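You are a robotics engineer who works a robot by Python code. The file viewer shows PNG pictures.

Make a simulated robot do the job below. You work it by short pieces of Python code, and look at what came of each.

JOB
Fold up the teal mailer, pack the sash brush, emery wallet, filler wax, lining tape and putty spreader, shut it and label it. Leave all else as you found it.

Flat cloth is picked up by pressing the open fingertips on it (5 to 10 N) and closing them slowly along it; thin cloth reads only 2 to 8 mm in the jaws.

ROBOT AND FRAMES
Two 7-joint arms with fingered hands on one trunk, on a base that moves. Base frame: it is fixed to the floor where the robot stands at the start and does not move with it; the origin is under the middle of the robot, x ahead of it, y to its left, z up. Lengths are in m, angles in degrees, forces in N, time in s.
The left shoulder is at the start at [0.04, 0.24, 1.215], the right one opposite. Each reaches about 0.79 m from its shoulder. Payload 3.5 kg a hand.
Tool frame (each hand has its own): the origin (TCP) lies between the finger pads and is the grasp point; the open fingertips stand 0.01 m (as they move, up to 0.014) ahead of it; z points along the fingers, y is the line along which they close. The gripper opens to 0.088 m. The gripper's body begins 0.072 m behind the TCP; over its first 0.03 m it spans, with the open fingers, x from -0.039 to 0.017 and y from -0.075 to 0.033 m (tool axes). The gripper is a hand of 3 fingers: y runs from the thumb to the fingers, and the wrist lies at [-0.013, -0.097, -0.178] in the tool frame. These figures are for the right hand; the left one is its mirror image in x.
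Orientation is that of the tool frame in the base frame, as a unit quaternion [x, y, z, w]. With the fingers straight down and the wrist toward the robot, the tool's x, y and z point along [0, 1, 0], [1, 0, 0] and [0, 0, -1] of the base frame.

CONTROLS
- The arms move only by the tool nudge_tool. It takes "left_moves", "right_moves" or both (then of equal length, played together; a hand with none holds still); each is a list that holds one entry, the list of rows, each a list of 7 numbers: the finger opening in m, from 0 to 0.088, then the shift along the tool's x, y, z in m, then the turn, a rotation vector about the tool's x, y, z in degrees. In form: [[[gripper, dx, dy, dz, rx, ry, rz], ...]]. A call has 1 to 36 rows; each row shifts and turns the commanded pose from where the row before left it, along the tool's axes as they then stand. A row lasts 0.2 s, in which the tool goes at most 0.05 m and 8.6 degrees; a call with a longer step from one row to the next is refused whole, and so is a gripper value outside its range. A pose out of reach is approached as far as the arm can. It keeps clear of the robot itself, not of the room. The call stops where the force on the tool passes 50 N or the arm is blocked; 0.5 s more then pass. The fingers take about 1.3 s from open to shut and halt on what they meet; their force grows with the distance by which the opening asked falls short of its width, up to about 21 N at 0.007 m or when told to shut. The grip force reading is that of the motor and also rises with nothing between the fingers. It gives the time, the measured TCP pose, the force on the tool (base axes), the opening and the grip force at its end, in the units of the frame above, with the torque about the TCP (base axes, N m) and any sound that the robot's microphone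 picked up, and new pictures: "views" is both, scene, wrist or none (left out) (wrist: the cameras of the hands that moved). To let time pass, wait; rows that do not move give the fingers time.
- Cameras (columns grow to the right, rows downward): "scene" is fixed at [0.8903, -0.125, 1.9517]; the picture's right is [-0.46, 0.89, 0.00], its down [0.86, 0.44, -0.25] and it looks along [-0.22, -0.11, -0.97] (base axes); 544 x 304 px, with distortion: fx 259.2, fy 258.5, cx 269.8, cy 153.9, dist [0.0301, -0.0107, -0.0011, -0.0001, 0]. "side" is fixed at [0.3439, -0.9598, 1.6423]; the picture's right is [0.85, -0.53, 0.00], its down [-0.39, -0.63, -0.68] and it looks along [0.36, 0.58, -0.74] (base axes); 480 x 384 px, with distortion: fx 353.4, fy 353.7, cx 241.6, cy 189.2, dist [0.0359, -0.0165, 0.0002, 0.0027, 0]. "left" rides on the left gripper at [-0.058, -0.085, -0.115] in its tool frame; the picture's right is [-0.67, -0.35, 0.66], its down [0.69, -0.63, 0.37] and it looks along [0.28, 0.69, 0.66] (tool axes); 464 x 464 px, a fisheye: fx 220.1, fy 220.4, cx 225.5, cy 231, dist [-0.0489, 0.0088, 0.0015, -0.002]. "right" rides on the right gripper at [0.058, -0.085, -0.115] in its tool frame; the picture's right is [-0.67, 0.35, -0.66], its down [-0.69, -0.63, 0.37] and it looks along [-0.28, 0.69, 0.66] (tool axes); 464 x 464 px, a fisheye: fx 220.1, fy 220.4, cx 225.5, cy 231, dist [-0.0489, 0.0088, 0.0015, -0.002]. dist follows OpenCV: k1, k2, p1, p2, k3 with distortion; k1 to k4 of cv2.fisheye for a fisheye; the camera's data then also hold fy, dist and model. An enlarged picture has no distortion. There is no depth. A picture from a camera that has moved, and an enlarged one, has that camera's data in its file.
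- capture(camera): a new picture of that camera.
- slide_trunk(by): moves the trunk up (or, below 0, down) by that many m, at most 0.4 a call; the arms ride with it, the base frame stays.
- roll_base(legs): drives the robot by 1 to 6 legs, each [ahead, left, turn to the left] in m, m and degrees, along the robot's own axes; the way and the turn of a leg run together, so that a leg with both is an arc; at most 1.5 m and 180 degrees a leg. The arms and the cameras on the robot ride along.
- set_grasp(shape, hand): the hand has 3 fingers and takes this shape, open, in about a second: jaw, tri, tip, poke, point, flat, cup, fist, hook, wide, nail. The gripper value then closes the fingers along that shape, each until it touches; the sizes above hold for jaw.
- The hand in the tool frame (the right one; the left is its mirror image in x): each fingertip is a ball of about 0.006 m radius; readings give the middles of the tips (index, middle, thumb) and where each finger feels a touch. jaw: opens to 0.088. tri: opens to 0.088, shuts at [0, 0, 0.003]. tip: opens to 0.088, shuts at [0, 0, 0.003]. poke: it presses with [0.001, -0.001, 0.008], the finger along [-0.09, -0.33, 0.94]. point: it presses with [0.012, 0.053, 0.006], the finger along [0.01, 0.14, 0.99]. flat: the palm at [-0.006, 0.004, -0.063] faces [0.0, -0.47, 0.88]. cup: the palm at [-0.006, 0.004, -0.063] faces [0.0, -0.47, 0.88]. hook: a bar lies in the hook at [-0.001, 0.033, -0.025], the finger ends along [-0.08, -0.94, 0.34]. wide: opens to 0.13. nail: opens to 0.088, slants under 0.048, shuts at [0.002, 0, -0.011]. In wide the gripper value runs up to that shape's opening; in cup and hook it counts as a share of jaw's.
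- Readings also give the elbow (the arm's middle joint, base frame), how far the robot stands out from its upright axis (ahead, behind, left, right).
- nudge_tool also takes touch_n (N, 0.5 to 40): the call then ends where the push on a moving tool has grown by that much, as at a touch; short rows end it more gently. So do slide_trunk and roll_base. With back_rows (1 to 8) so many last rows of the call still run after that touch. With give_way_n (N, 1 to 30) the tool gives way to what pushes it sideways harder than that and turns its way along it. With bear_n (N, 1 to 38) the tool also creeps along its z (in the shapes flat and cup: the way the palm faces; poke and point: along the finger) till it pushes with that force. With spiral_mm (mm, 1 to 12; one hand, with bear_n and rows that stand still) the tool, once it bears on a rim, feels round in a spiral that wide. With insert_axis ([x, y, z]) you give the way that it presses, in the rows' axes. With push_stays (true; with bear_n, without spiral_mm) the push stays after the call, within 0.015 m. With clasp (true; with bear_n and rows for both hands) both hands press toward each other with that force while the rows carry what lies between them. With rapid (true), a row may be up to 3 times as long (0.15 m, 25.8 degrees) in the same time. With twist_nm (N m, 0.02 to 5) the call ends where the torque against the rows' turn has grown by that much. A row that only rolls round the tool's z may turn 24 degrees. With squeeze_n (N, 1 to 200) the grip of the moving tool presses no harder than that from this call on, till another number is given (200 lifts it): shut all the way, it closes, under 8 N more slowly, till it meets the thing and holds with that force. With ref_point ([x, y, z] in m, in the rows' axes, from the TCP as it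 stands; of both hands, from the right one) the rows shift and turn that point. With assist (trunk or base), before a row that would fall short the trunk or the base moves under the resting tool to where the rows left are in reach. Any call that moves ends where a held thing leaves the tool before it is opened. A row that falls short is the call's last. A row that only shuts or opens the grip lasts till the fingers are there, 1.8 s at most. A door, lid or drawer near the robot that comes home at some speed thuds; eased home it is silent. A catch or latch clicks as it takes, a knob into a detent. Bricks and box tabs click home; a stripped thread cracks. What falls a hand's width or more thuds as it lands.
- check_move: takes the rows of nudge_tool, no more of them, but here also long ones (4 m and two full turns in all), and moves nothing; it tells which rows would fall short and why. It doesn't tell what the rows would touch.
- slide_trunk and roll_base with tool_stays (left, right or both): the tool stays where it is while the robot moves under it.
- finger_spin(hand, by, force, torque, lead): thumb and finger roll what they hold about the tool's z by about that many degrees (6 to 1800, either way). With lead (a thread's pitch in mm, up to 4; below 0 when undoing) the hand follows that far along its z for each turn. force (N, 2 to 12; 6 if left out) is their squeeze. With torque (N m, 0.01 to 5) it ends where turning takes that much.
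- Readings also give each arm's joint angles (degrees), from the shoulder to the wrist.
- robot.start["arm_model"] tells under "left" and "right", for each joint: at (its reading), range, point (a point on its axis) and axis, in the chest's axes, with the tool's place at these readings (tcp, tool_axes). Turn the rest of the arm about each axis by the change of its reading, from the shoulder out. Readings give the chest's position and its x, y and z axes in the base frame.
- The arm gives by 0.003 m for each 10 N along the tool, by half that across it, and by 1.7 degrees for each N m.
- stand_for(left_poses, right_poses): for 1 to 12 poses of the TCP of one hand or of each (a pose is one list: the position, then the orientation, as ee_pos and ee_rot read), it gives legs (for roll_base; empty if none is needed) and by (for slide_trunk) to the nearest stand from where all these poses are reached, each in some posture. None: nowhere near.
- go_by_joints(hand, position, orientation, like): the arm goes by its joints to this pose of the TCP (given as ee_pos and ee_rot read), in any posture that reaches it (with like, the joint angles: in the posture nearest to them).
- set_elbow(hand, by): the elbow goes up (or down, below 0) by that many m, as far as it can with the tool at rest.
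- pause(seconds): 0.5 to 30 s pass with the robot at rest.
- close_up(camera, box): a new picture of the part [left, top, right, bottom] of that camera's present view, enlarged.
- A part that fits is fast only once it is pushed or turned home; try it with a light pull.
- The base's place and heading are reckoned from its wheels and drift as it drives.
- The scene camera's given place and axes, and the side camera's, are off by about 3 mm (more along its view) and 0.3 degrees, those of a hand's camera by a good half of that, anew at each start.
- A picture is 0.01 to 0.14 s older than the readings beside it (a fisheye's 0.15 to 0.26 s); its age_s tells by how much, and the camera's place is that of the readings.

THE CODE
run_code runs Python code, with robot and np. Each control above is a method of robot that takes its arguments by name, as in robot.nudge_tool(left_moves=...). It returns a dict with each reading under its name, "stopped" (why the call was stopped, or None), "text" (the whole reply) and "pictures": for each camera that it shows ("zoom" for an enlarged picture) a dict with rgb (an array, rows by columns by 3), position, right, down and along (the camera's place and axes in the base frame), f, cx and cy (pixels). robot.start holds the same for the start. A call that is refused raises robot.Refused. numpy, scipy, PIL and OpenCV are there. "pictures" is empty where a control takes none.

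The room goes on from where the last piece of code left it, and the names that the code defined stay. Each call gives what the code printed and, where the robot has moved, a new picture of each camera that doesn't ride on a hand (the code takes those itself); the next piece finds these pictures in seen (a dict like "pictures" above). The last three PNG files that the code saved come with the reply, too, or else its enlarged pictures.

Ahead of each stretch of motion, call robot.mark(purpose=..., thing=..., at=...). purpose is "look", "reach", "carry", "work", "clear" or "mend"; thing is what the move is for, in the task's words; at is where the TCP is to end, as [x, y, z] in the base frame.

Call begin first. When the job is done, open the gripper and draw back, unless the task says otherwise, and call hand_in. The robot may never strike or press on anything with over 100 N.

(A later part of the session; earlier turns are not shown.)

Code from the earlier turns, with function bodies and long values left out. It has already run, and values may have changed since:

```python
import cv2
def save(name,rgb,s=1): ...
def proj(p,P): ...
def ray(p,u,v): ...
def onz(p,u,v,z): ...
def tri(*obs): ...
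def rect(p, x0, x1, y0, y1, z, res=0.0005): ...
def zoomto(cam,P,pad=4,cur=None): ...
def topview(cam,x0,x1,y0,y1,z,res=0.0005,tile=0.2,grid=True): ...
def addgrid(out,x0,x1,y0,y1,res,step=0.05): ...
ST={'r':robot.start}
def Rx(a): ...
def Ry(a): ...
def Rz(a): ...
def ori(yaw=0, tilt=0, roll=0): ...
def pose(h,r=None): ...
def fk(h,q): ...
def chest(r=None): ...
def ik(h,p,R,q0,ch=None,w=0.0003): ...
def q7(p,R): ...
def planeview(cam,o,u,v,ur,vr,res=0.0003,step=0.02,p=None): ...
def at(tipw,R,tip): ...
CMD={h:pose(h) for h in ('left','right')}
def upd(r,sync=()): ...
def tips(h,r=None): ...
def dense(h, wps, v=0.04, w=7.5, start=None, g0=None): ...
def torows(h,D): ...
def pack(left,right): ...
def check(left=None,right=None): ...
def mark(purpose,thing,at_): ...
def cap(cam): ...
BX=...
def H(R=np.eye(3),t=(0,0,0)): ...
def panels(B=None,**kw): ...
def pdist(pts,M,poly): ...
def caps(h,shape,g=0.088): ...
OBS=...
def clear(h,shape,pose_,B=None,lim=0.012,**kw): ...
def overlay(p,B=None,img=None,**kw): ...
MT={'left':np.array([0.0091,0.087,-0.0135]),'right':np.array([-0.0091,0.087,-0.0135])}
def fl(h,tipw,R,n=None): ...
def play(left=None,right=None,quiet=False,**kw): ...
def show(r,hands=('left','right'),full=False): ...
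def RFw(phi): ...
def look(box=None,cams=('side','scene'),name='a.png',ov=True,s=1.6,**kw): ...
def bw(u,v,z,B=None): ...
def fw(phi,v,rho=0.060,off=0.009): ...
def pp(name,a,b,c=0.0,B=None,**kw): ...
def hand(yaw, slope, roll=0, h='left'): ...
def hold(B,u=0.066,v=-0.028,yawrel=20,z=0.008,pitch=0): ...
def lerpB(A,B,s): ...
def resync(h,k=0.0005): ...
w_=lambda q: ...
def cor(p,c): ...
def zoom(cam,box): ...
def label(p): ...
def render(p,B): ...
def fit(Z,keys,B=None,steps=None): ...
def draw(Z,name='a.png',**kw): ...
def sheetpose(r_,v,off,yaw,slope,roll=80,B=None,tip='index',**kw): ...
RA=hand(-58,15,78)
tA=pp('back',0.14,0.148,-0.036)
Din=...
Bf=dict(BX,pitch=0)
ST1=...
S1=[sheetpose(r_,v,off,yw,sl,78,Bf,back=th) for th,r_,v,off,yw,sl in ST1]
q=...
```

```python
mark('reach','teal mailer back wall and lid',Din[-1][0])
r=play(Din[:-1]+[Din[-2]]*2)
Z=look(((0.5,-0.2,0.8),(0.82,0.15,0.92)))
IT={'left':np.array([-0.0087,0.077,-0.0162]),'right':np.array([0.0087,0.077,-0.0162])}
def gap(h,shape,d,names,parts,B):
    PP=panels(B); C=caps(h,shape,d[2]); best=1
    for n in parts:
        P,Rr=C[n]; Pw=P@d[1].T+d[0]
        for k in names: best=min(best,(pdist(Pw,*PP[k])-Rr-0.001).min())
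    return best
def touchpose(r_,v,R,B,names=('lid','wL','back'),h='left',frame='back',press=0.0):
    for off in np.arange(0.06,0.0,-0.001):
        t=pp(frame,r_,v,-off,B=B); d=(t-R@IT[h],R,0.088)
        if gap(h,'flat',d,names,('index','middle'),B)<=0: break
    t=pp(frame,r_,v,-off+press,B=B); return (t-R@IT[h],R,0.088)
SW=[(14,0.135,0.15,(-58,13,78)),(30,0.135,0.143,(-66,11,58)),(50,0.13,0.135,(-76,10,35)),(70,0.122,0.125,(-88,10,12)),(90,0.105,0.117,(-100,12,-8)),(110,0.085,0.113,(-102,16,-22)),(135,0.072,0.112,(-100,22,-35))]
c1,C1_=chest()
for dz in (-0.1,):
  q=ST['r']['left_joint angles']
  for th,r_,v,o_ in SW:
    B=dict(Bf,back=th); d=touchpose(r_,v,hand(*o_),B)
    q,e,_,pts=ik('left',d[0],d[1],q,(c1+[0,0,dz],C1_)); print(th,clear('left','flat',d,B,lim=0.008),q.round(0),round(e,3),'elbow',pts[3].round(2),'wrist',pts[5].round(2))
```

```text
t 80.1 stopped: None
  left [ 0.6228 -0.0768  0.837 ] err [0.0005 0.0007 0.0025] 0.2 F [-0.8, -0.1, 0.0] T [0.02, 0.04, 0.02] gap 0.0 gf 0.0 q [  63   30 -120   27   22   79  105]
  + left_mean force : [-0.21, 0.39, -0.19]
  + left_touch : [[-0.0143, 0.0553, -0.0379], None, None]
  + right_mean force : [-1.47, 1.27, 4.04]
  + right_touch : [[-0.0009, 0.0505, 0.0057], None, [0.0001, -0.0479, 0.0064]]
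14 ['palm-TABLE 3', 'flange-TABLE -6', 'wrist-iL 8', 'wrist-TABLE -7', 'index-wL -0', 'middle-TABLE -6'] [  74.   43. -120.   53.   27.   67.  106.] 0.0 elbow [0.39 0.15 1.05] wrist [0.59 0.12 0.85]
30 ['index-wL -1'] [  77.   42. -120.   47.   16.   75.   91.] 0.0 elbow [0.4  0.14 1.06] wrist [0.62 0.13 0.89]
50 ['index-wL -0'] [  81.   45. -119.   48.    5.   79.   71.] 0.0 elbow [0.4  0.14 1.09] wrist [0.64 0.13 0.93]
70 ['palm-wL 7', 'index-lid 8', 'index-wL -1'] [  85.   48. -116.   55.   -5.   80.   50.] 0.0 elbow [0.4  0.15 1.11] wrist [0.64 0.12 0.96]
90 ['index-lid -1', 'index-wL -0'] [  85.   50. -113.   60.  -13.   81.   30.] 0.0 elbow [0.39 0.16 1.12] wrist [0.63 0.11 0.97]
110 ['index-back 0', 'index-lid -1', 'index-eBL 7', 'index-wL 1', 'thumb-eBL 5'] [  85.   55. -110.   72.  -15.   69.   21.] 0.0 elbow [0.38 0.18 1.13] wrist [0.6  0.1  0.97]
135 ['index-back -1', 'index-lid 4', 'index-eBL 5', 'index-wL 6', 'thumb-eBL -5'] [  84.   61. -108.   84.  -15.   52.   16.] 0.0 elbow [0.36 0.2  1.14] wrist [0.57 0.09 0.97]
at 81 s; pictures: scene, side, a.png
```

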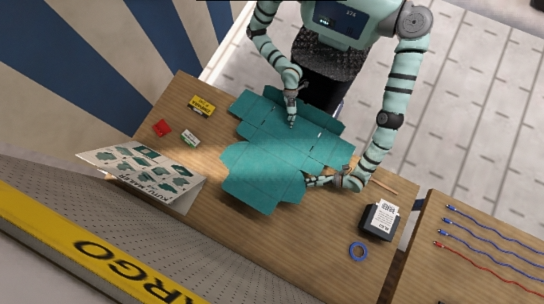

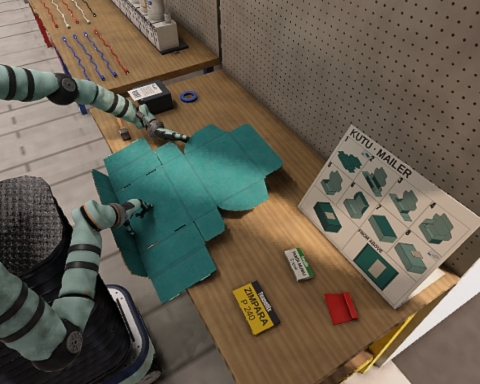

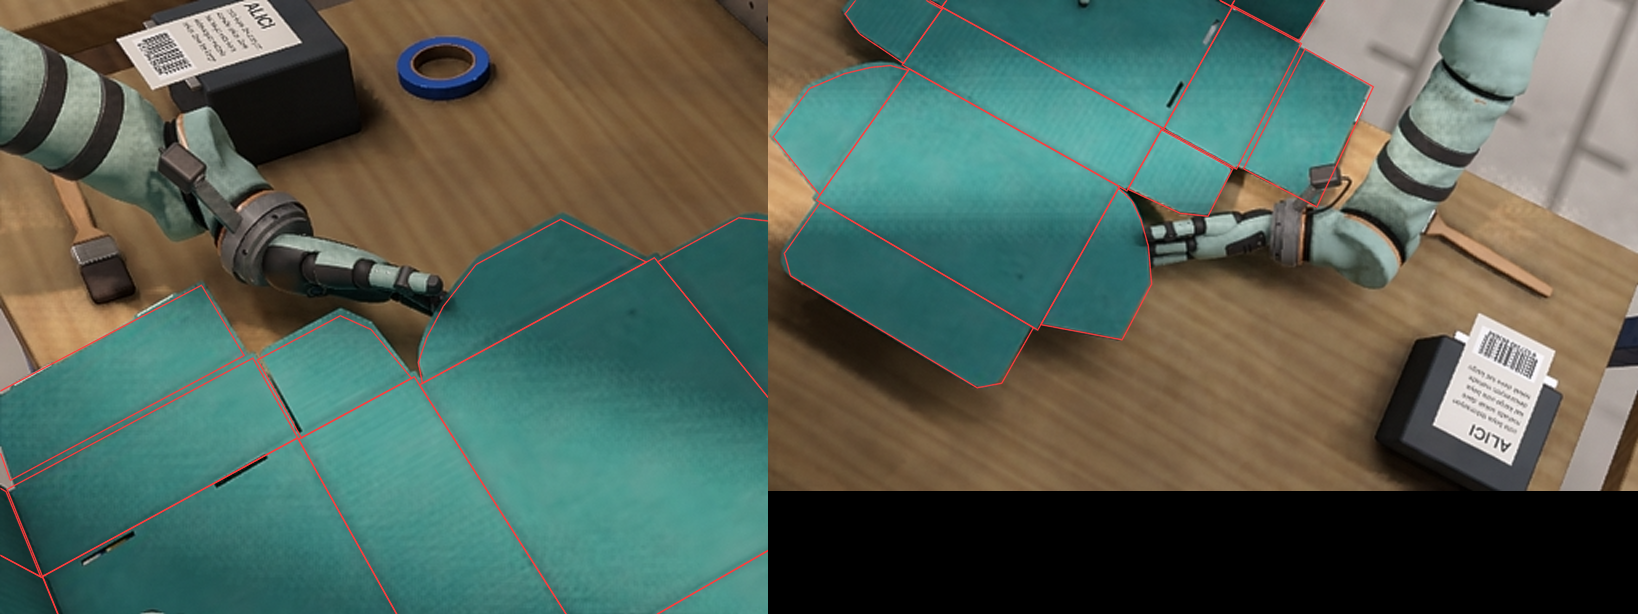

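```python
p,R=CMD['right']
Ht=hold(BX,u=0.116,v=-0.005,yawrel=35,z=0.018,pitch=13)
H1=hold(BX,u=0.116,v=-0.005,yawrel=35,z=0.030,pitch=8)
DR=dense('right',[(p-R[:,2]*0.018+[0.006,0,0],R,0.088,3),Ht+(5,)])
for d in DR: print(clear('right','jaw',d,lim=0.006))
check(right=DR)
mark('reach','teal mailer floor',hold(Bf,u=0.116,v=-0.005,yawrel=35)[0])
r=play(right=DR)
r=upd(robot.slide_trunk(by=-0.1,tool_stays='both')); show(r); print(r['chest position'],r['chest axes'],r['trunk travel left (down, up)'])
Z=look(((0.36,-0.5,0.8),(0.9,0.1,0.9)),ov=False)
BX.update(fit(Z,['x','y','yaw','pitch'])); draw(Z)
```

```text
['index-floor 0', 'middle-floor -1', 'thumb-floor -1', 'thumb-front -0']
['index-floor 6', 'middle-floor 5', 'thumb-floor 5', 'thumb-front 3']
[]
[]
[]
[]
[]
[]
check(8 rows): every row is in reach
right fingertips at the last pose, as now bent (base frame): [[0.539, -0.207, 0.843], [0.489, -0.242, 0.873], [0.46, -0.258, 0.824]]
t 84.7 stopped: None
  right [ 0.4976 -0.2351  0.8339] err [ 0.     -0.0012  0.0001] 0.2 F [0.4, 0.6, -0.6] T [0.0, 0.01, 0.01] gap 0.0823 gf 0.0 q [ 23  20 -49 110  20 -77  51]
  + left_touch : [[-0.0154, 0.0579, -0.0405], None, None]
t 87.0 stopped: None
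  left [ 0.6225 -0.0765  0.8362] err [0.0002 0.001  0.0017] 0.1 F [-0.7, -0.3, -0.1] T [-0.02, 0.02, 0.05] gap 0.0805 gf 0.0 q [  86   57 -120   76   32   57  101]
  right [ 0.4977 -0.235   0.8347] err [ 0.0001 -0.0011  0.0009] 0.1 F [0.0, 0.5, 0.6] T [0.0, -0.01, 0.01] gap 0.0823 gf 0.2 q [  28   14  -39  129   34 -107   54]
[0.1048, -0.2253, 1.1128] [[0.9827, 0.0061, -0.1853], [-0.0064, 1.0, -0.0008], [0.1853, 0.002, 0.9827]] [-0.192, 0.263]
fit {'x': 0.3836, 'y': -0.2217, 'yaw': -3.9, 'pitch': 15.2} 13265 8251
at 87 s; pictures: scene, side, a.png
```

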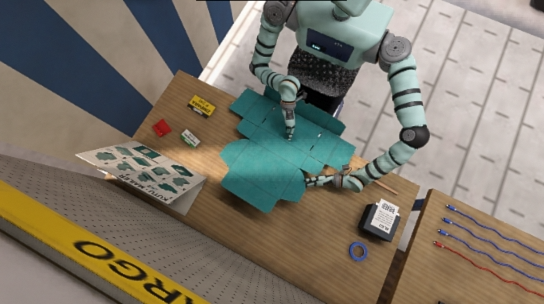

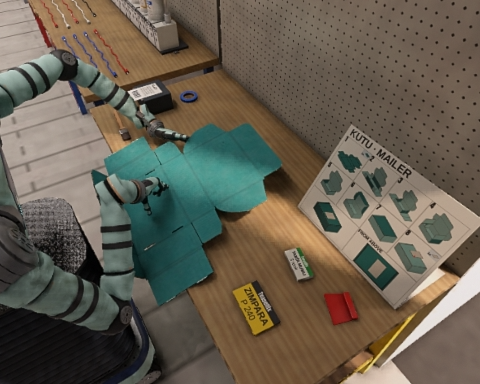

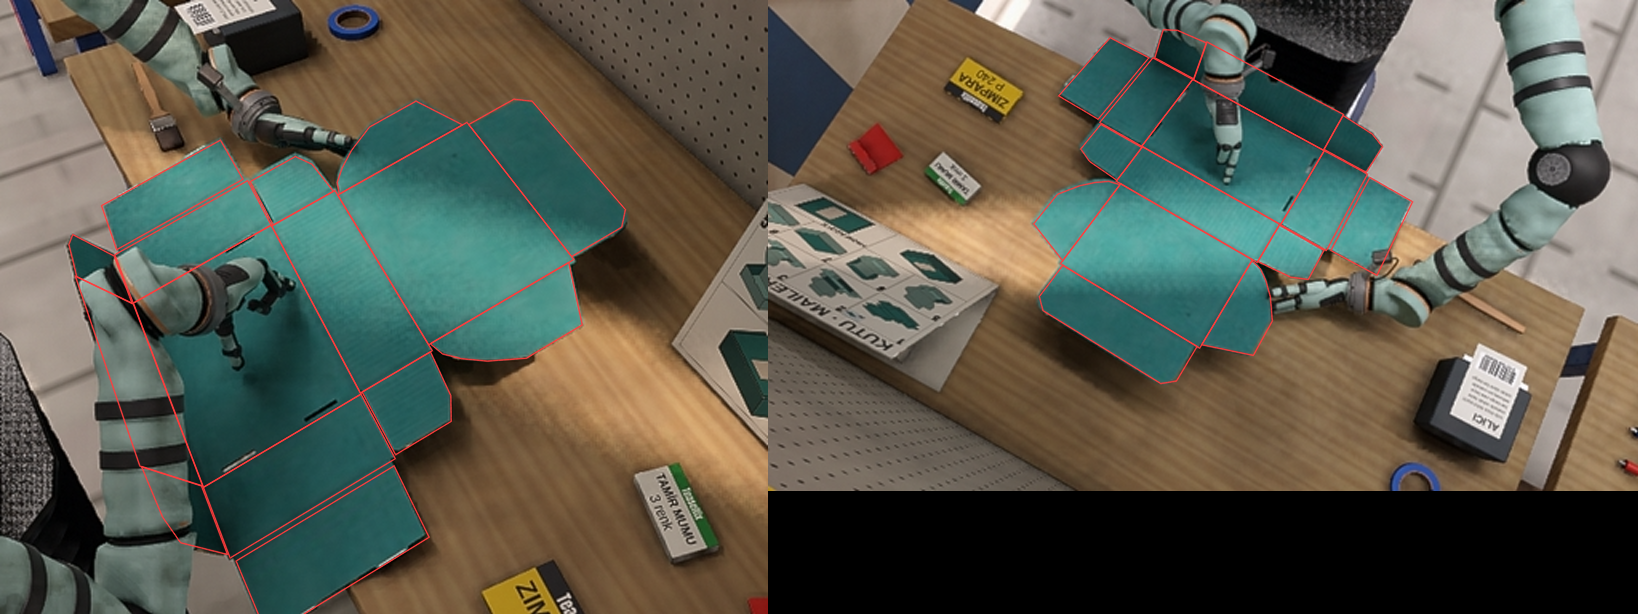

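```python
mark('work','teal mailer back wall',hold(Bf,u=0.116,v=-0.005,yawrel=35)[0])
Bf=dict(BX,pitch=0)
D=[hold(Bf,u=0.114,v=-0.005,yawrel=35,z=z,pitch=a) for z,a in ((0.012,13.5),(0.007,11),(0.006,8),(0.005,5),(0.004,2),(0.004,0),(0.004,0))]
r=play(right=D)
r=play(right=[D[-1]]*4,bear_n=13,push_stays=True); print(tips('right'),r['left_mean force'])
Z=look(((0.36,-0.5,0.8),(0.9,0.1,0.95)),ov=False)
BX.update(pitch=0,back=27)
BX.update(fit(Z,['x','y','yaw','pitch','back','lid','wL'])); draw(Z)
```

```text
t 89.0 stopped: None
  right [ 0.4928 -0.2328  0.822 ] err [-0.0042  0.0016  0.0135] 3.5 F [-4.4, -4.5, 27.5] T [0.77, -1.33, -0.04] gap 0.0823 gf 0.1 q [  31   14  -36  124   48 -112   59]
  + left_touch : [[-0.0151, 0.0563, -0.0439], None, None]
  + right_touch : [[-0.0008, 0.0569, 0.0034], None, None]
  + the right forearm leant on something, up to 22 N : 
t 90.4 stopped: None
  right [ 0.4987 -0.2345  0.8264] err [ 0.0017 -0.0001  0.0179] 2.4 F [3.9, 4.8, 19.0] T [0.52, -0.84, 0.07] gap 0.0799 gf 0.1 q [  32   12  -34  124   50 -115   60]
  + left_mean force : [-0.13, 0.1, -0.86]
  + left_touch : [[-0.0154, 0.0545, -0.0454], None, None]
  + right_mean force : [0.62, 1.29, 21.39]
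  + right_still pressing with : 13
  + right_touch : [[0.0013, 0.0516, 0.0055], None, None]
  + the right forearm leant on something, up to 24 N : 
  + hardest press of base, trunk or arm so far : 33 N
[[ 0.5388 -0.2052  0.8267]
 [ 0.4979 -0.2432  0.8664]
 [ 0.4566 -0.2609  0.8225]] [-0.13, 0.1, -0.86]
fit {'x': 0.3872, 'y': -0.2149, 'yaw': -3.9, 'pitch': 2.9, 'back': 19.4, 'lid': -4.2, 'wL': 8.1} 17332 9922
at 91 s; hardest press of base, trunk or arm so far: 33 N; pictures: scene, side, a.png
```

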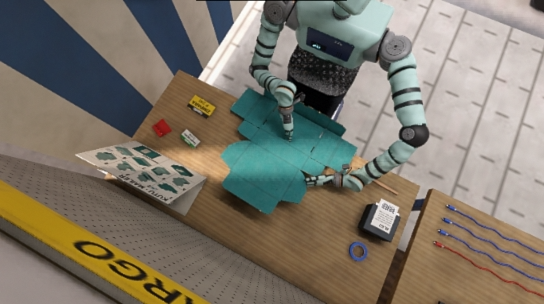

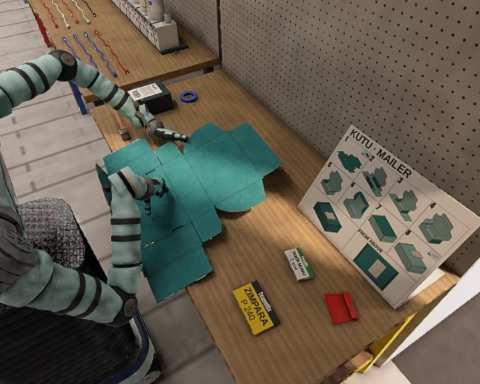

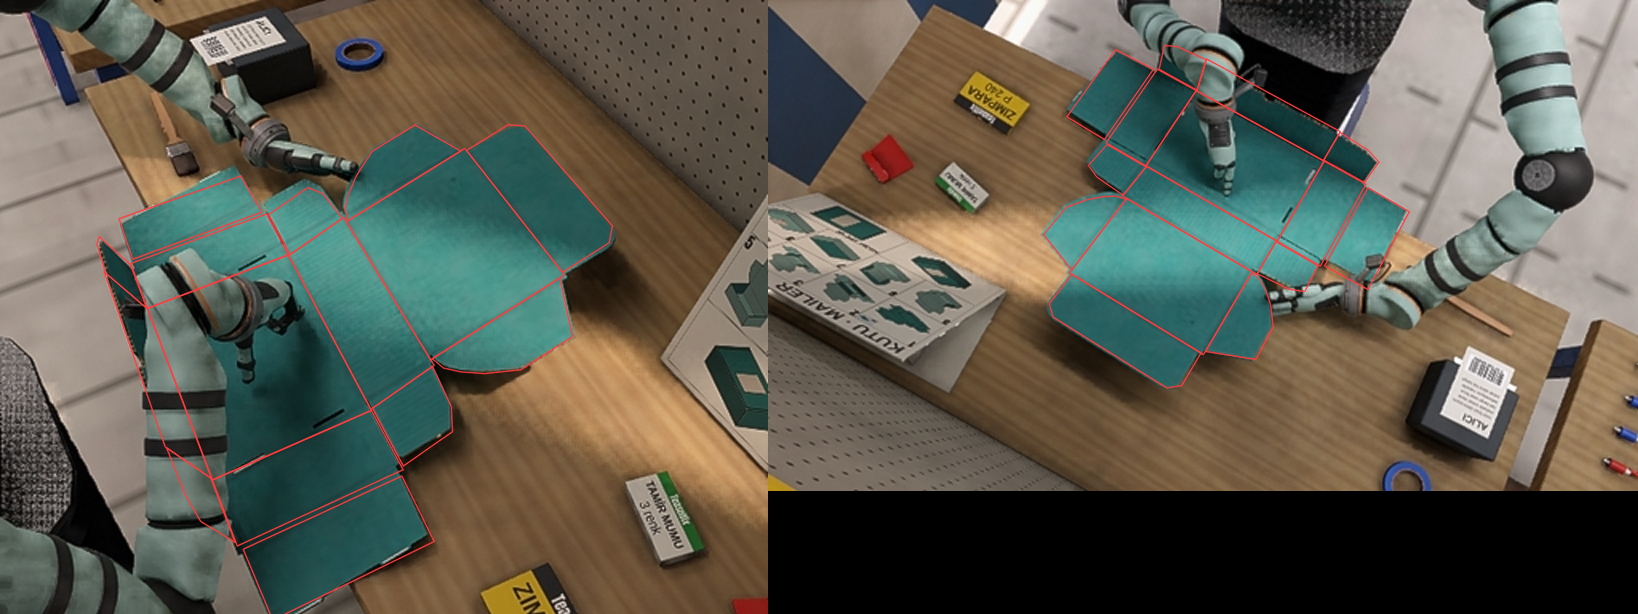

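```python
r=ST['r']; c,C=chest(); P,Q,pts=fk('right',r['right_joint angles']); W=pts@C.T+c; print(W, r['right_elbow'])
fa=np.linspace(W[3],W[4],12); fb=np.linspace(W[4],W[5],12)
PP=panels(dict(BX,pitch=8))
for k in ('front','eFR'): print(k,pdist(fa,*PP[k]).min(),pdist(fb,*PP[k]).min())
Rc=cap('right'); Lc=cap('left'); save('b.png',np.hstack([Lc['rgb'],Rc['rgb']]),1.6)
a=zoom('side',[60,140,240,330]); save('a.png',a['rgb'],2)
```

```text
[[ 0.1411 -0.3984  1.1065]
 [ 0.1525 -0.4649  1.1075]
 [ 0.1863 -0.4802  1.0251]
 [ 0.2857 -0.4961  0.8376]
 [ 0.3412 -0.4283  0.877 ]
 [ 0.4158 -0.2992  1.0016]
 [ 0.4454 -0.2808  0.9591]] [0.2861, -0.4986, 0.8387]
front 0.08613800856344411 0.06939844693273023
eFR 0.028481024673023218 0.028481024673023218
at 94 s; hardest press of base, trunk or arm so far: 33 N; pictures: b.png, a.png
```

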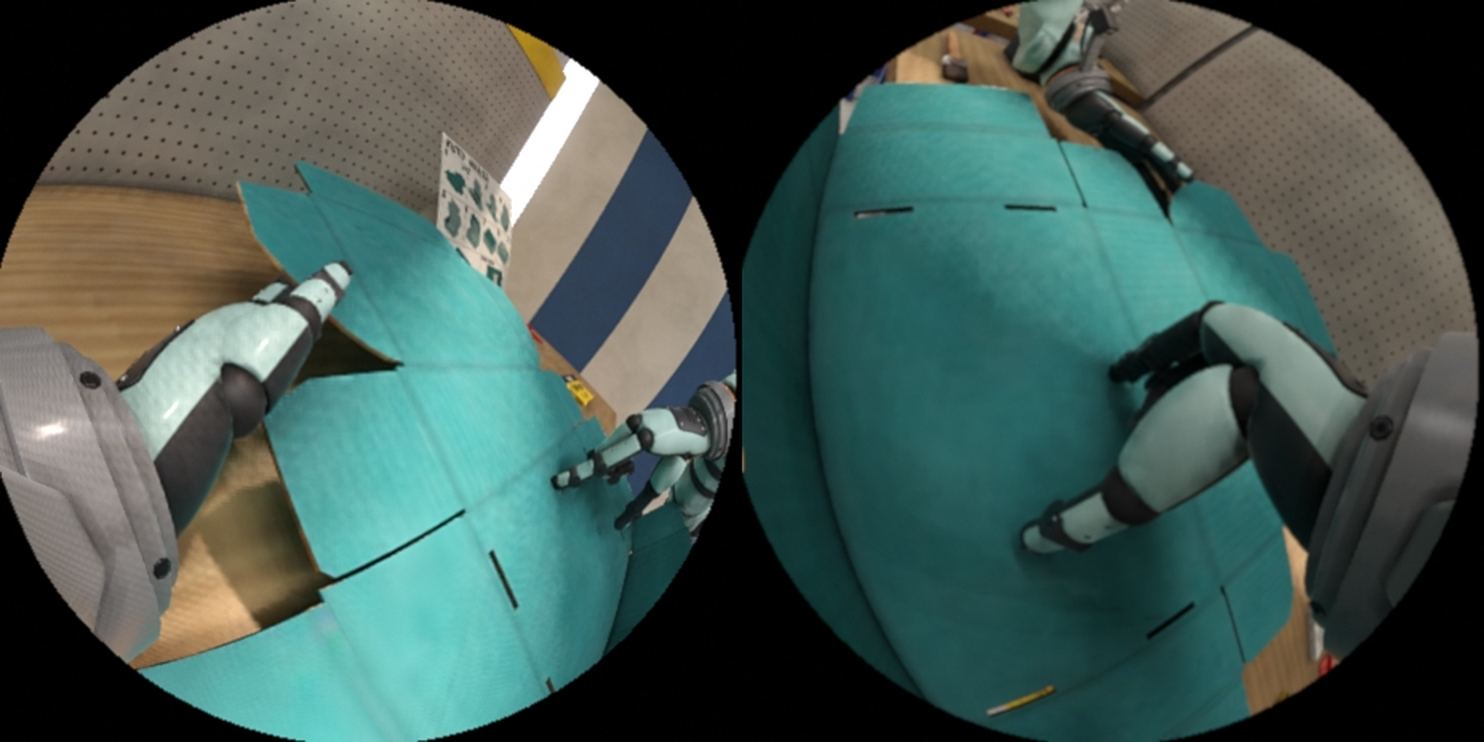

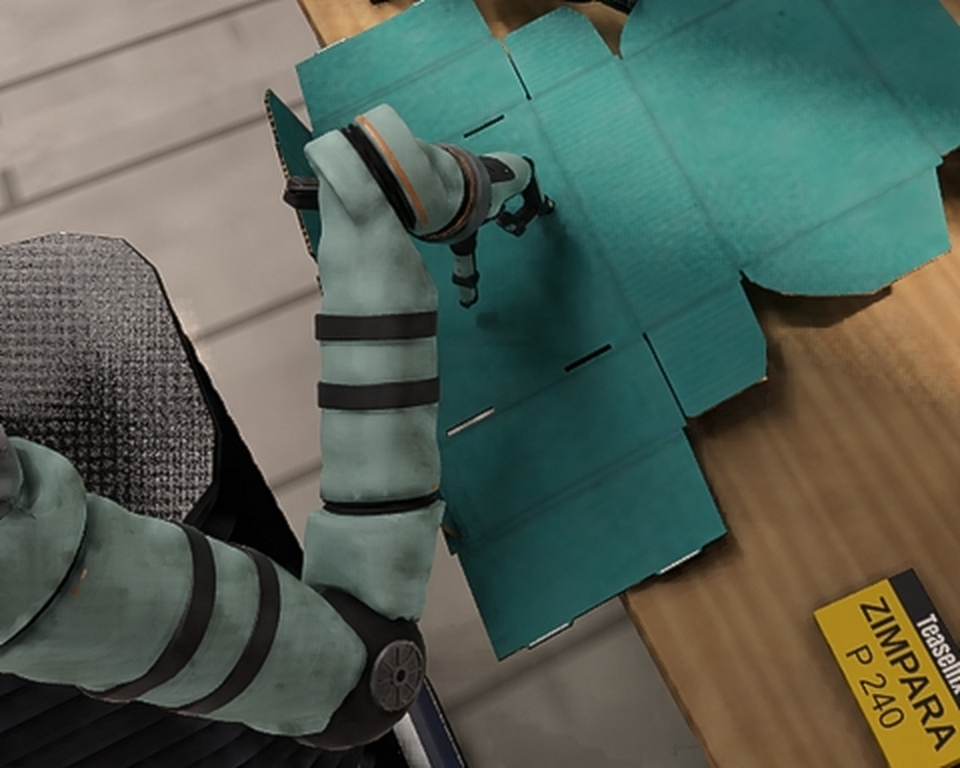

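```python
mark('mend','teal mailer',CMD['right'][0])
r=upd(robot.set_elbow(hand='right',by=0.15)); show(r); print(r['right_elbow'],r['left_elbow'],tips('right'))
Z=look(((0.36,-0.5,0.8),(0.9,0.1,0.95)),ov=False)
BX.update(pitch=0,back=25,lid=0,wL=5)
BX.update(fit(Z,['x','y','yaw','pitch','back','lid','front','eFR'])); draw(Z)
```

```text
t 95.1 stopped: None
  left [ 0.6233 -0.0752  0.835 ] err [0.001  0.0023 0.0005] 0.2 F [0.3, 0.0, -2.5] T [-0.01, 0.12, 0.0] gap 0.0806 gf 0.2 q [  87   57 -120   76   32   57  101]
  right [ 0.4975 -0.2352  0.8228] err [ 0.0005 -0.0008  0.0059] 0.5 F [1.0, 0.6, 3.1] T [0.09, -0.18, 0.03] gap 0.0819 gf 0.0 q [ 64  40 -67 125  59 -94  91]
  + left_touch : [[-0.0144, 0.0621, -0.0395], None, None]
  + right_touch : [[0.0001, 0.0541, 0.0029], None, None]
  + the right forearm leant on something, up to 22 N : 
  + hardest press of base, trunk or arm so far : 33 N
[0.4048, -0.5853, 0.9802] [0.4077, 0.1873, 1.0989] [[ 0.5419 -0.2068  0.823 ]
 [ 0.4977 -0.243   0.863 ]
 [ 0.4553 -0.2617  0.8205]]
fit {'x': 0.3885, 'y': -0.2117, 'yaw': -5.6, 'pitch': 4.3, 'back': 16.3, 'lid': -4.6, 'front': 71.7, 'eFR': 6.6} 21528 11445
at 95 s; hardest press of base, trunk or arm so far: 33 N; pictures: scene, side, a.png
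```

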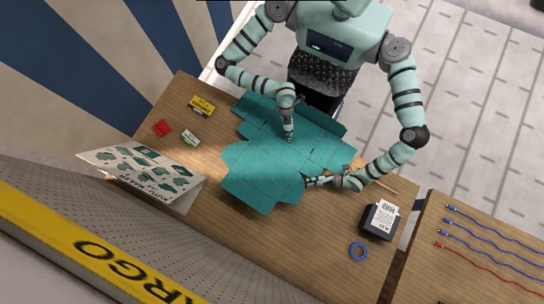

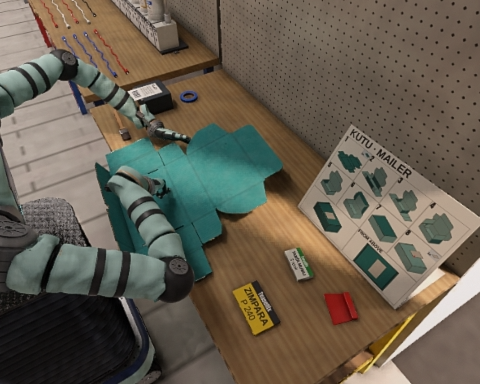

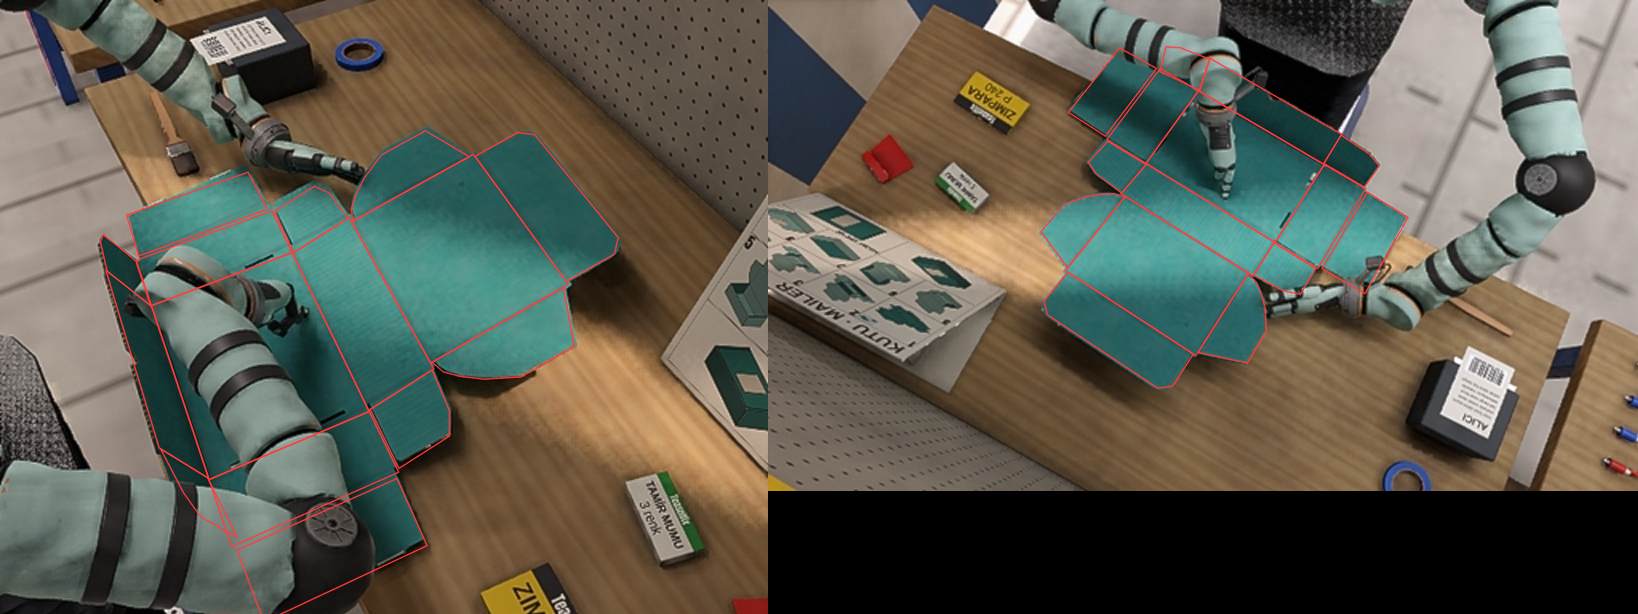

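```python
resync('right')
r=play(right=dense('right',[(None,None,None,7)]),bear_n=12,push_stays=True); print(tips('right'),r['right_elbow'])
Z=look(((0.36,-0.5,0.8),(0.9,0.1,0.95)),ov=False)
BX.update(pitch=0,back=25,lid=0,wL=3,eFR=0,front=73)
BX.update(fit(Z,['x','y','yaw','back','lid','wL'])); draw(Z)
print(clear('left','flat',pose('left')))
```

```text
t 97.1 stopped: None
  right [ 0.4977 -0.2346  0.8143] err [ 0.0007 -0.0002 -0.0069] 0.8 F [1.0, 0.2, 6.8] T [0.19, -0.28, 0.01] gap 0.0819 gf 0.1 q [ 62  40 -67 124  57 -93  91]
  + left_mean force : [-0.51, 0.03, -2.7]
  + left_touch : [[-0.0143, 0.0627, -0.0354], None, None]
  + right_mean force : [1.2, 0.81, 5.72]
  + right_still pressing with : 12
  + right_touch : [[-0.0005, 0.052, 0.0037], None, None]
  + hardest press of base, trunk or arm so far : 33 N
[[ 0.541  -0.2074  0.8142]
 [ 0.4978 -0.2426  0.8544]
 [ 0.4555 -0.2611  0.8118]] [0.4017, -0.5847, 0.9757]
fit {'x': 0.3879, 'y': -0.2124, 'yaw': -5.8, 'back': 19.2, 'lid': -0.3, 'wL': 13.8} 16246 10782
['index-wL -3']
at 97 s; hardest press of base, trunk or arm so far: 33 N; pictures: scene, side, a.png
```

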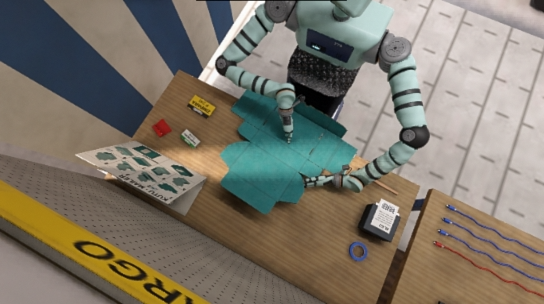

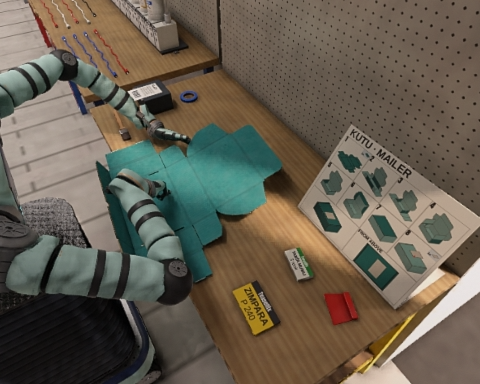

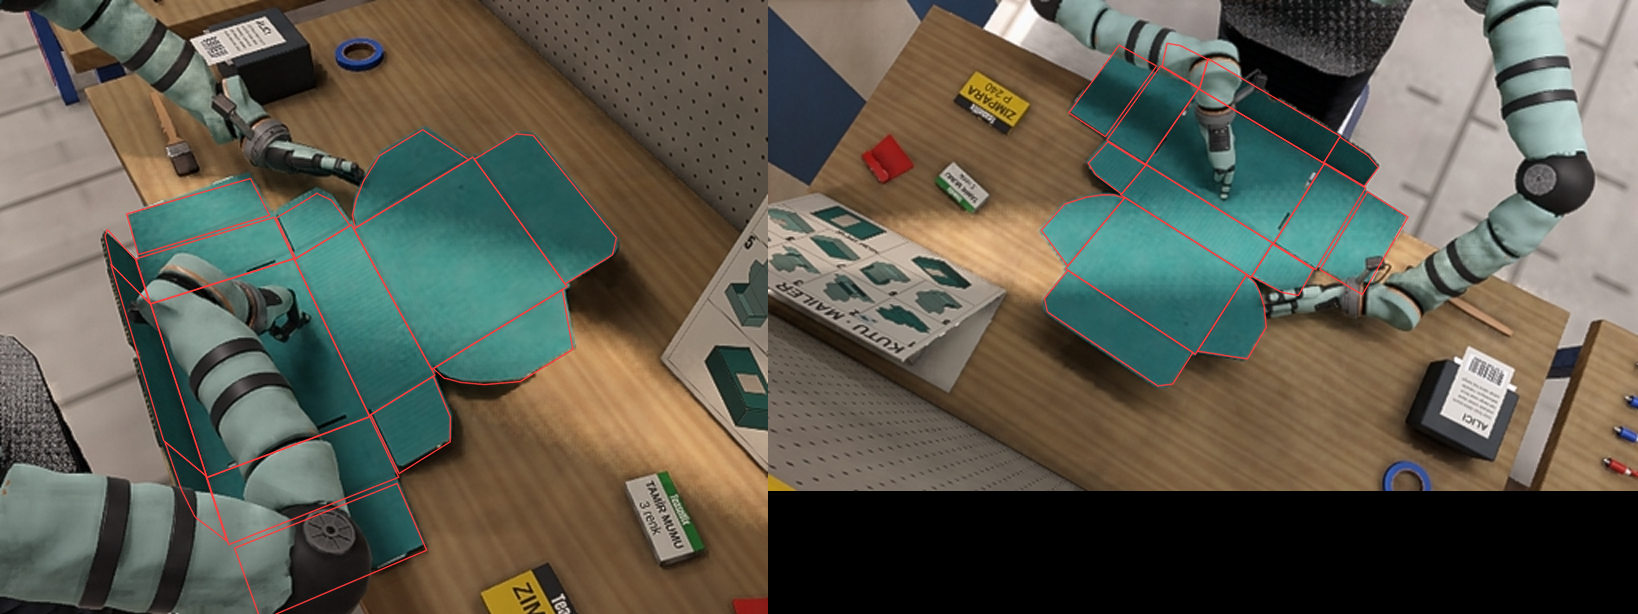

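```python
def arm(h,d,q0=None):
    q,e,_,pts=ik(h,d[0],d[1],ST['r'][h+'_joint angles'] if q0 is None else q0); return q,e,pts
def armclear(pts,B=None,lim=0.02,**kw):
    P=np.vstack([np.linspace(pts[3],pts[4],6),np.linspace(pts[4],pts[5],14)]); res=[]
    for k,(M,poly) in panels(B,**kw).items():
        d=pdist(P,M,poly).min()-0.045
        if d<lim: res.append('arm-%s %.0f'%(k,d*1000))
    for k,(lo,hi) in OBS.items():
        d=np.linalg.norm(np.maximum(0,np.maximum(np.array(lo)-P,P-np.array(hi))),axis=1).min()-0.05
        if d<lim: res.append('arm-%s %.0f'%(k.upper(),d*1000))
    return res
def audit(h,shape,D,Bs=None,lim=0.008,every=1):
    q=None
    for i,d in enumerate(D):
        q,e,pts=arm(h,d,q); B=BX if Bs is None else Bs[i]
        if i%every==0 or i==len(D)-1: print(i,clear(h,shape,d,B,lim=lim),armclear(pts,B),q.round(0).astype(int),round(e,3),'elb',pts[3].round(2))
BX['lid']=0
SW=[(26,0.137,0.146,(-61,12,68),14),(36,0.136,0.141,(-66,10,56),14),(47,0.133,0.136,(-72,9,43),12),(58,0.13,0.131,(-79,9,30),10),(69,0.125,0.126,(-87,9,17),6),(80,0.118,0.121,(-95,10,4),3),(92,0.11,0.117,(-103,11,-8),0)]
Bs=[dict(BX,back=th,wL=w,lid=3) for th,_,_,_,w in SW]
S1=[touchpose(r_,v,hand(*o_),B,press=0.002) for (th,r_,v,o_,w),B in zip(SW,Bs)]
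print(CMD['left'][0]+CMD['left'][1]@IT['left'],[ (d[0]+d[1]@IT['left']).round(3) for d in S1])
audit('left','flat',S1,Bs)
D=dense('left',[d+(2,) for d in S1]); check(D);
```

```text
[ 0.6996 -0.0909  0.8445] [array([ 0.699, -0.097,  0.86 ]), array([ 0.688, -0.101,  0.878]), array([ 0.671, -0.104,  0.895]), array([ 0.649, -0.107,  0.909]), array([ 0.625, -0.11 ,  0.918]), array([ 0.596, -0.112,  0.92 ]), array([ 0.572, -0.113,  0.914])]
0 ['index-wL -3'] [] [  88   56 -120   74   27   58   95] 0.0 elb [0.41 0.18 1.1 ]
1 ['index-wL -2'] [] [  89   57 -119   73   20   61   87] 0.0 elb [0.41 0.18 1.11]
2 ['index-wL -3'] [] [  90   58 -118   72   12   64   77] 0.0 elb [0.41 0.19 1.11]
3 ['index-lid 7', 'index-wL -3'] [] [  92   59 -117   72    5   67   67] 0.0 elb [0.41 0.19 1.12]
4 ['palm-wL 7', 'index-lid 3', 'index-wL -2'] [] [  93   59 -115   72   -3   72   55] 0.0 elb [0.41 0.19 1.13]
5 ['palm-wL 5', 'index-lid -3', 'index-wL -3'] [] [  93   60 -113   73  -10   74   43] 0.0 elb [0.41 0.19 1.13]
6 ['index-lid -2', 'index-wL -2'] [] [  93   59 -111   73  -16   77   31] 0.0 elb [0.41 0.18 1.13]
check(19 rows): every row is in reach
left fingertips at the last pose, as now bent (base frame): [[0.571, -0.114, 0.922], [0.586, -0.127, 0.923], [0.557, -0.07, 0.917]]
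at 97 s; hardest press of base, trunk or arm so far: 33 N; pictures: scene, side
```

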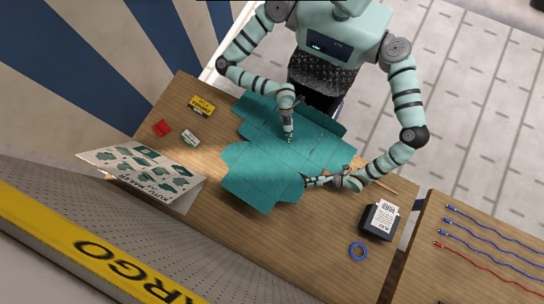

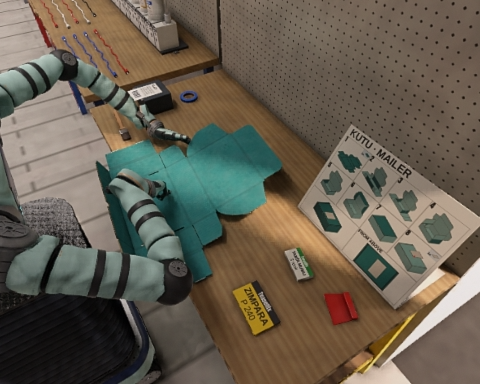

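```python
mark('work','teal mailer back wall and lid',D[-1][0])
r=play(D+[D[-1]]*2); print(tips('right'),r['left_elbow'])
BIG=((0.36,-0.5,0.8),(0.72,0.1,1.12))
Z=look(BIG,ov=False)
BX.update(back=88,lid=3,wL=3)
BX.update(fit(Z,['x','y','yaw','back','lid','wL'])); draw(Z)
```

```text
t 101.8 stopped: None
  left [ 0.6027 -0.058   0.8674] err [0.0006 0.0017 0.003 ] 0.6 F [1.5, 0.9, 2.4] T [-0.2, 0.17, 0.13] gap 0.0 gf 0.1 q [  92   60 -109   72  -16   78   31]
  + left_mean force : [2.36, 0.77, 2.2]
  + left_touch : [[-0.0128, 0.0817, -0.0187], None, [-0.0223, 0.0332, -0.0517]]
  + right_mean force : [-2.92, -2.58, 11.09]
  + right_still pressing with : 12
  + right_touch : [[0.0002, 0.0512, 0.0046], None, [0.0022, -0.0551, 0.006]]
  + hardest press of base, trunk or arm so far : 33 N
[[ 0.5404 -0.2083  0.8064]
 [ 0.4978 -0.2424  0.8483]
 [ 0.4545 -0.2607  0.8095]] [0.4072, 0.184, 1.1293]
fit {'x': 0.3866, 'y': -0.2108, 'yaw': -7.6, 'back': 96.4, 'lid': 0.4, 'wL': -1.3} 18415 8274
at 102 s; hardest press of base, trunk or arm so far: 33 N; pictures: scene, side, a.png
```

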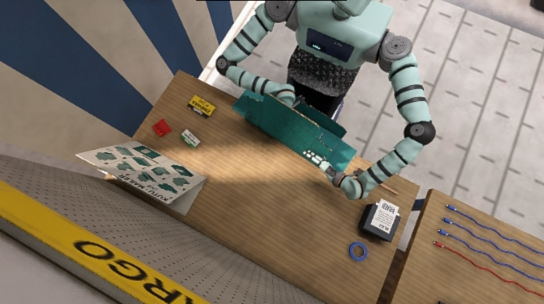

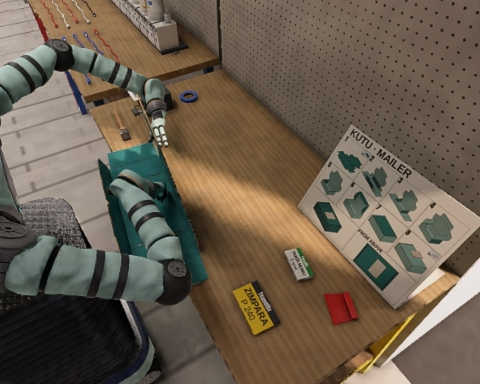

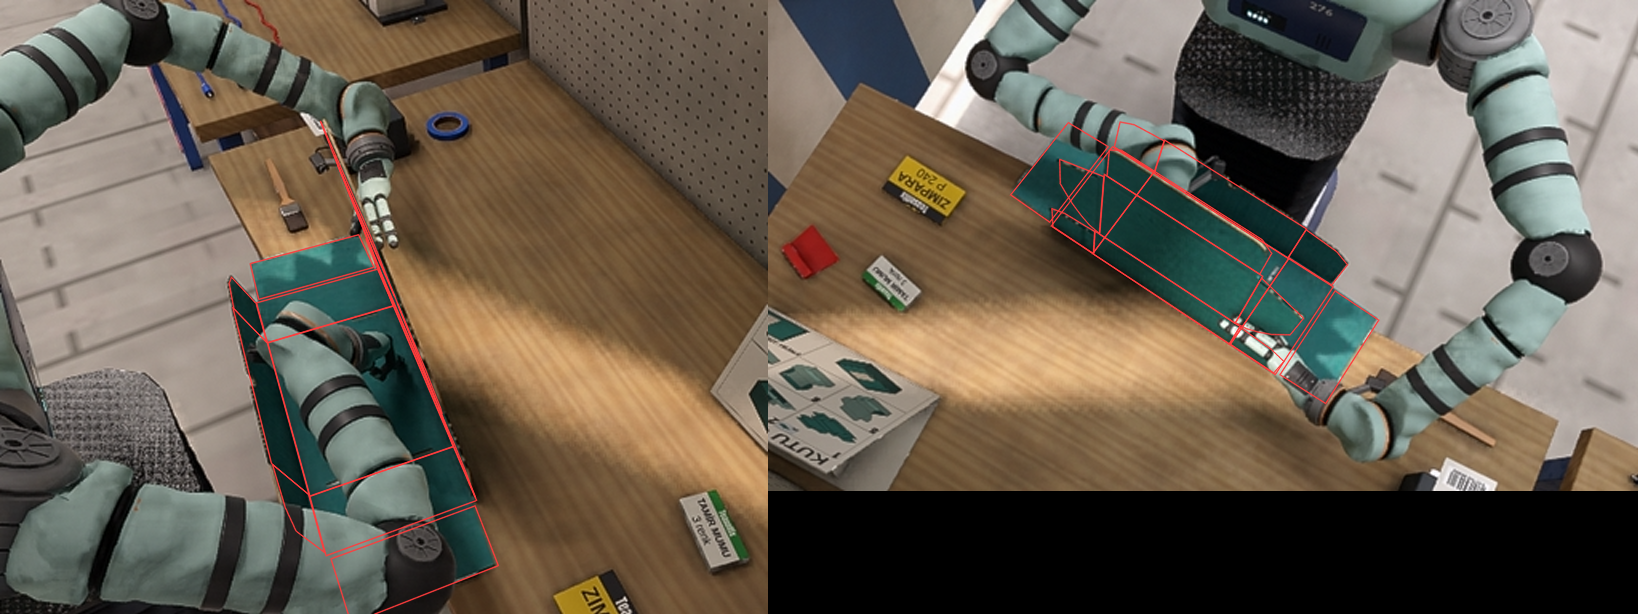

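```python
r=ST['r']; p,R=pose('left'); M=panels()['back'][0]
print(r['left_fingertips'])
for t in list(r['left_fingertips'])+[t for t in r['left_touch'] if t]: print((p+R@np.array(t)-M[:3,3])@M[:3,:3])
Lc=cap('left'); Rc=cap('right'); save('b.png',np.hstack([Lc['rgb'],Rc['rgb']]),1.6)
a=zoom('side',[135,100,195,160]); b=zoom('scene',[295,140,355,200]); save('a.png',np.hstack([cv2.resize(a['rgb'],None,fx=2,fy=2)[:600],cv2.resize(b['rgb'],None,fx=2,fy=2)[:600]]))
```

```text
[[-0.0091, 0.0792, -0.0194], [0.0088, 0.0887, -0.0164], [-0.0336, 0.047, -0.039]]
[ 0.1169  0.1227 -0.0109]
[ 0.1195  0.1111 -0.0276]
[0.1171 0.1629 0.0093]
[ 0.1174  0.1207 -0.0069]
[ 0.1214  0.1799 -0.0039]
at 105 s; hardest press of base, trunk or arm so far: 33 N; pictures: b.png
```

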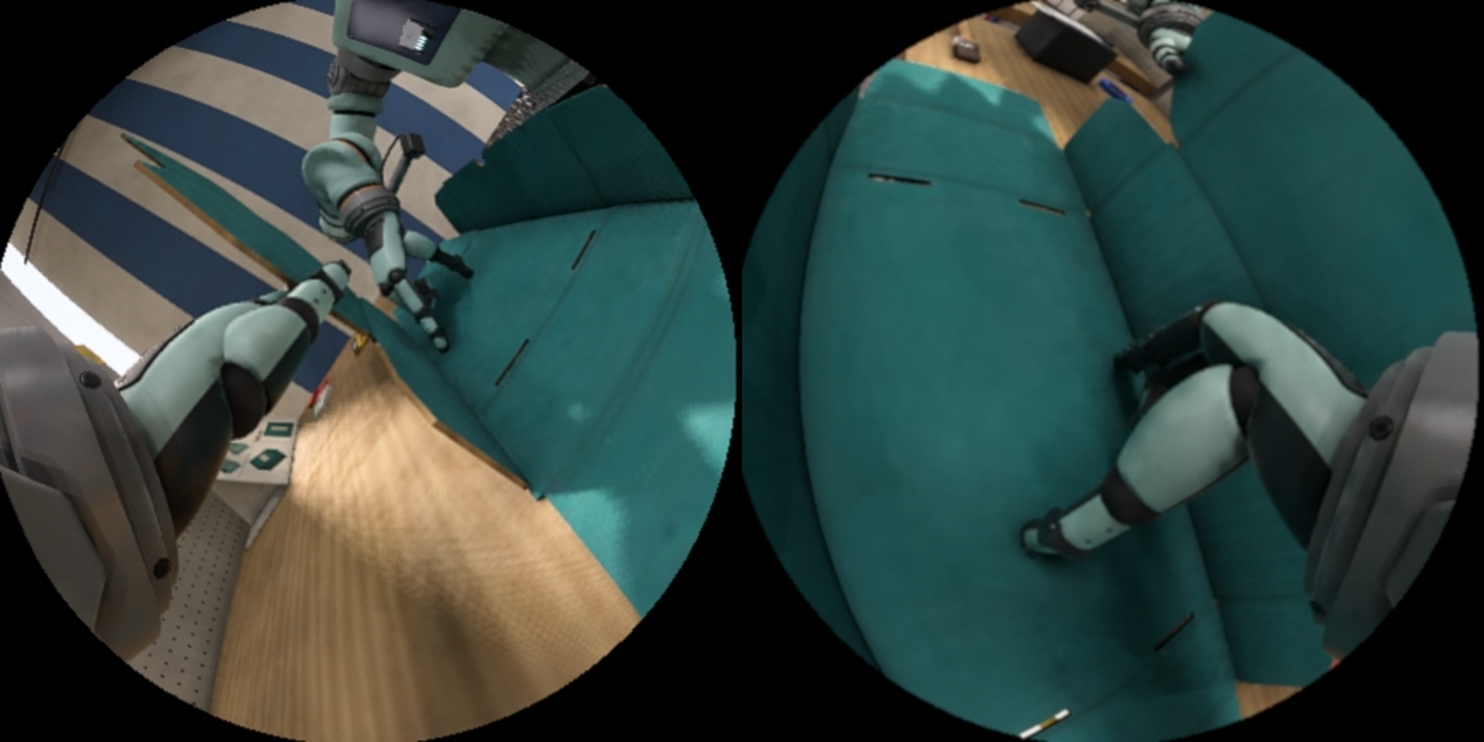

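```python
BX.update(lid=0,wL=0)
def lidpose(th,r_,v,press=0.002,lid=0,B=None):
    yaw=np.interp(th,[45,58,69,80,92,110,140],[-72,-79,-87,-96,-105,-108,-106]); slope=np.interp(th,[45,92,110,140],[9,11,15,24]); roll=np.interp(th,[45,58,69,80,92,110,140],[47,34,21,8,-4,-20,-42])
    B=dict(B or BX,back=th,lid=lid); return touchpose(r_,v,hand(yaw,slope,roll),B,press=press),B
DL=dense('left',[lidpose(th,r_,v,0)[0]+(2,) for th,r_,v in ((84,0.118,0.132),(70,0.125,0.136),(57,0.128,0.138))])
resync('right'); p,R=CMD['right']
def hold2(B,u,v,yawrel,tilt,z):
    R=ori(B['yaw']+yawrel,tilt); return (bw(u,v,z,B)-R@np.array([0,0.0474,0.002]),R,0.088)
H2=hold2(BX,0.115,0.02,16,-3,0.008)
DR=dense('right',[([p[0]-0.006,p[1],0.822],R,0.088,2),hold2(BX,0.118,0.02,16,-3,0.018)+(4,),H2+(2,)])
audit('right','jaw',DR,[dict(BX,back=57)]*len(DR),every=2)
for th in (120,125,130,135): print(th,clear('right','jaw',H2,back=th,lim=0.003),armclear(arm('right',H2)[2],back=th,lim=0.003))
check(right=DR)
mark('clear','teal mailer back wall and lid',DL[-1][0])
r=play(DL+[DL[-1]]*2)
```

```text
0 ['index-floor -1', 'index-TABLE 1', 'middle-floor -2', 'middle-TABLE -0', 'thumb-floor -0', 'thumb-TABLE 1'] [] [ 62  39 -68 124  57 -93  91] 0.0 elb [ 0.4  -0.58  0.97]
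2 [] [] [  63   37  -68  126   61 -104  102] 0.0 elb [ 0.41 -0.57  0.97]
4 [] [] [  65   30  -69  126   69 -121  123] 0.0 elb [ 0.42 -0.54  0.97]
6 ['index-floor 6', 'index-TABLE 8', 'middle-floor 5', 'middle-TABLE 7'] [] [  65   27  -71  125   73 -129  135] 0.0 elb [ 0.42 -0.52  0.96]
7 ['index-floor 1', 'index-TABLE 3', 'middle-floor 0', 'middle-TABLE 2', 'thumb-floor 7'] [] [  65   27  -71  124   72 -128  135] 0.0 elb [ 0.42 -0.52  0.96]
120 ['index-floor 1', 'index-TABLE 3', 'middle-floor 0', 'middle-TABLE 2'] ['arm-lid -9', 'arm-tuck -1', 'arm-wR -27']
125 ['flange-lid 3', 'wrist-lid -7', 'wrist-tuck -8', 'index-floor 1', 'index-TABLE 3', 'middle-floor 0', 'middle-TABLE 2'] ['arm-lid -28', 'arm-tuck -20', 'arm-wR -44']
130 ['palm-lid -3', 'flange-lid -15', 'wrist-lid -29', 'wrist-tuck -31', 'index-floor 1', 'index-TABLE 3', 'middle-floor 0', 'middle-back 2', 'middle-lid -2', 'middle-TABLE 2'] ['arm-lid -44', 'arm-tuck -39', 'arm-wR -42']
135 ['palm-lid -14', 'flange-lid -32', 'wrist-lid -46', 'wrist-tuck -42', 'index-floor 1', 'index-lid -1', 'index-TABLE 3', 'middle-floor 0', 'middle-back -5', 'middle-lid -8', 'middle-TABLE 2'] ['arm-lid -31', 'arm-tuck -37', 'arm-wR -22']
check(8 rows): every row is in reach
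right fingertips at the last pose, as now bent (base frame): [[0.506, -0.206, 0.815], [0.456, -0.221, 0.859], [0.407, -0.221, 0.821]]
t 110.0 stopped: None
  left [ 0.6255 -0.057   0.8536] err [0.0001 0.0013 0.0017] 0.2 F [0.3, 0.2, -0.5] T [0.01, 0.02, 0.04] gap 0.0807 gf 0.1 q [  90   56 -117   66    4   71   72]
  + left_mean force : [0.17, 0.12, -0.59]
  + left_touch : [[-0.0158, 0.0443, -0.0585], None, None]
  + right_mean force : [-1.63, -1.77, 12.57]
  + right_still pressing with : 12
  + right_touch : [[-0.0003, 0.051, 0.0051], None, [0.0015, -0.054, 0.0055]]
  + hardest press of base, trunk or arm so far : 33 N
at 110 s; hardest press of base, trunk or arm so far: 33 N; pictures: scene, side
```

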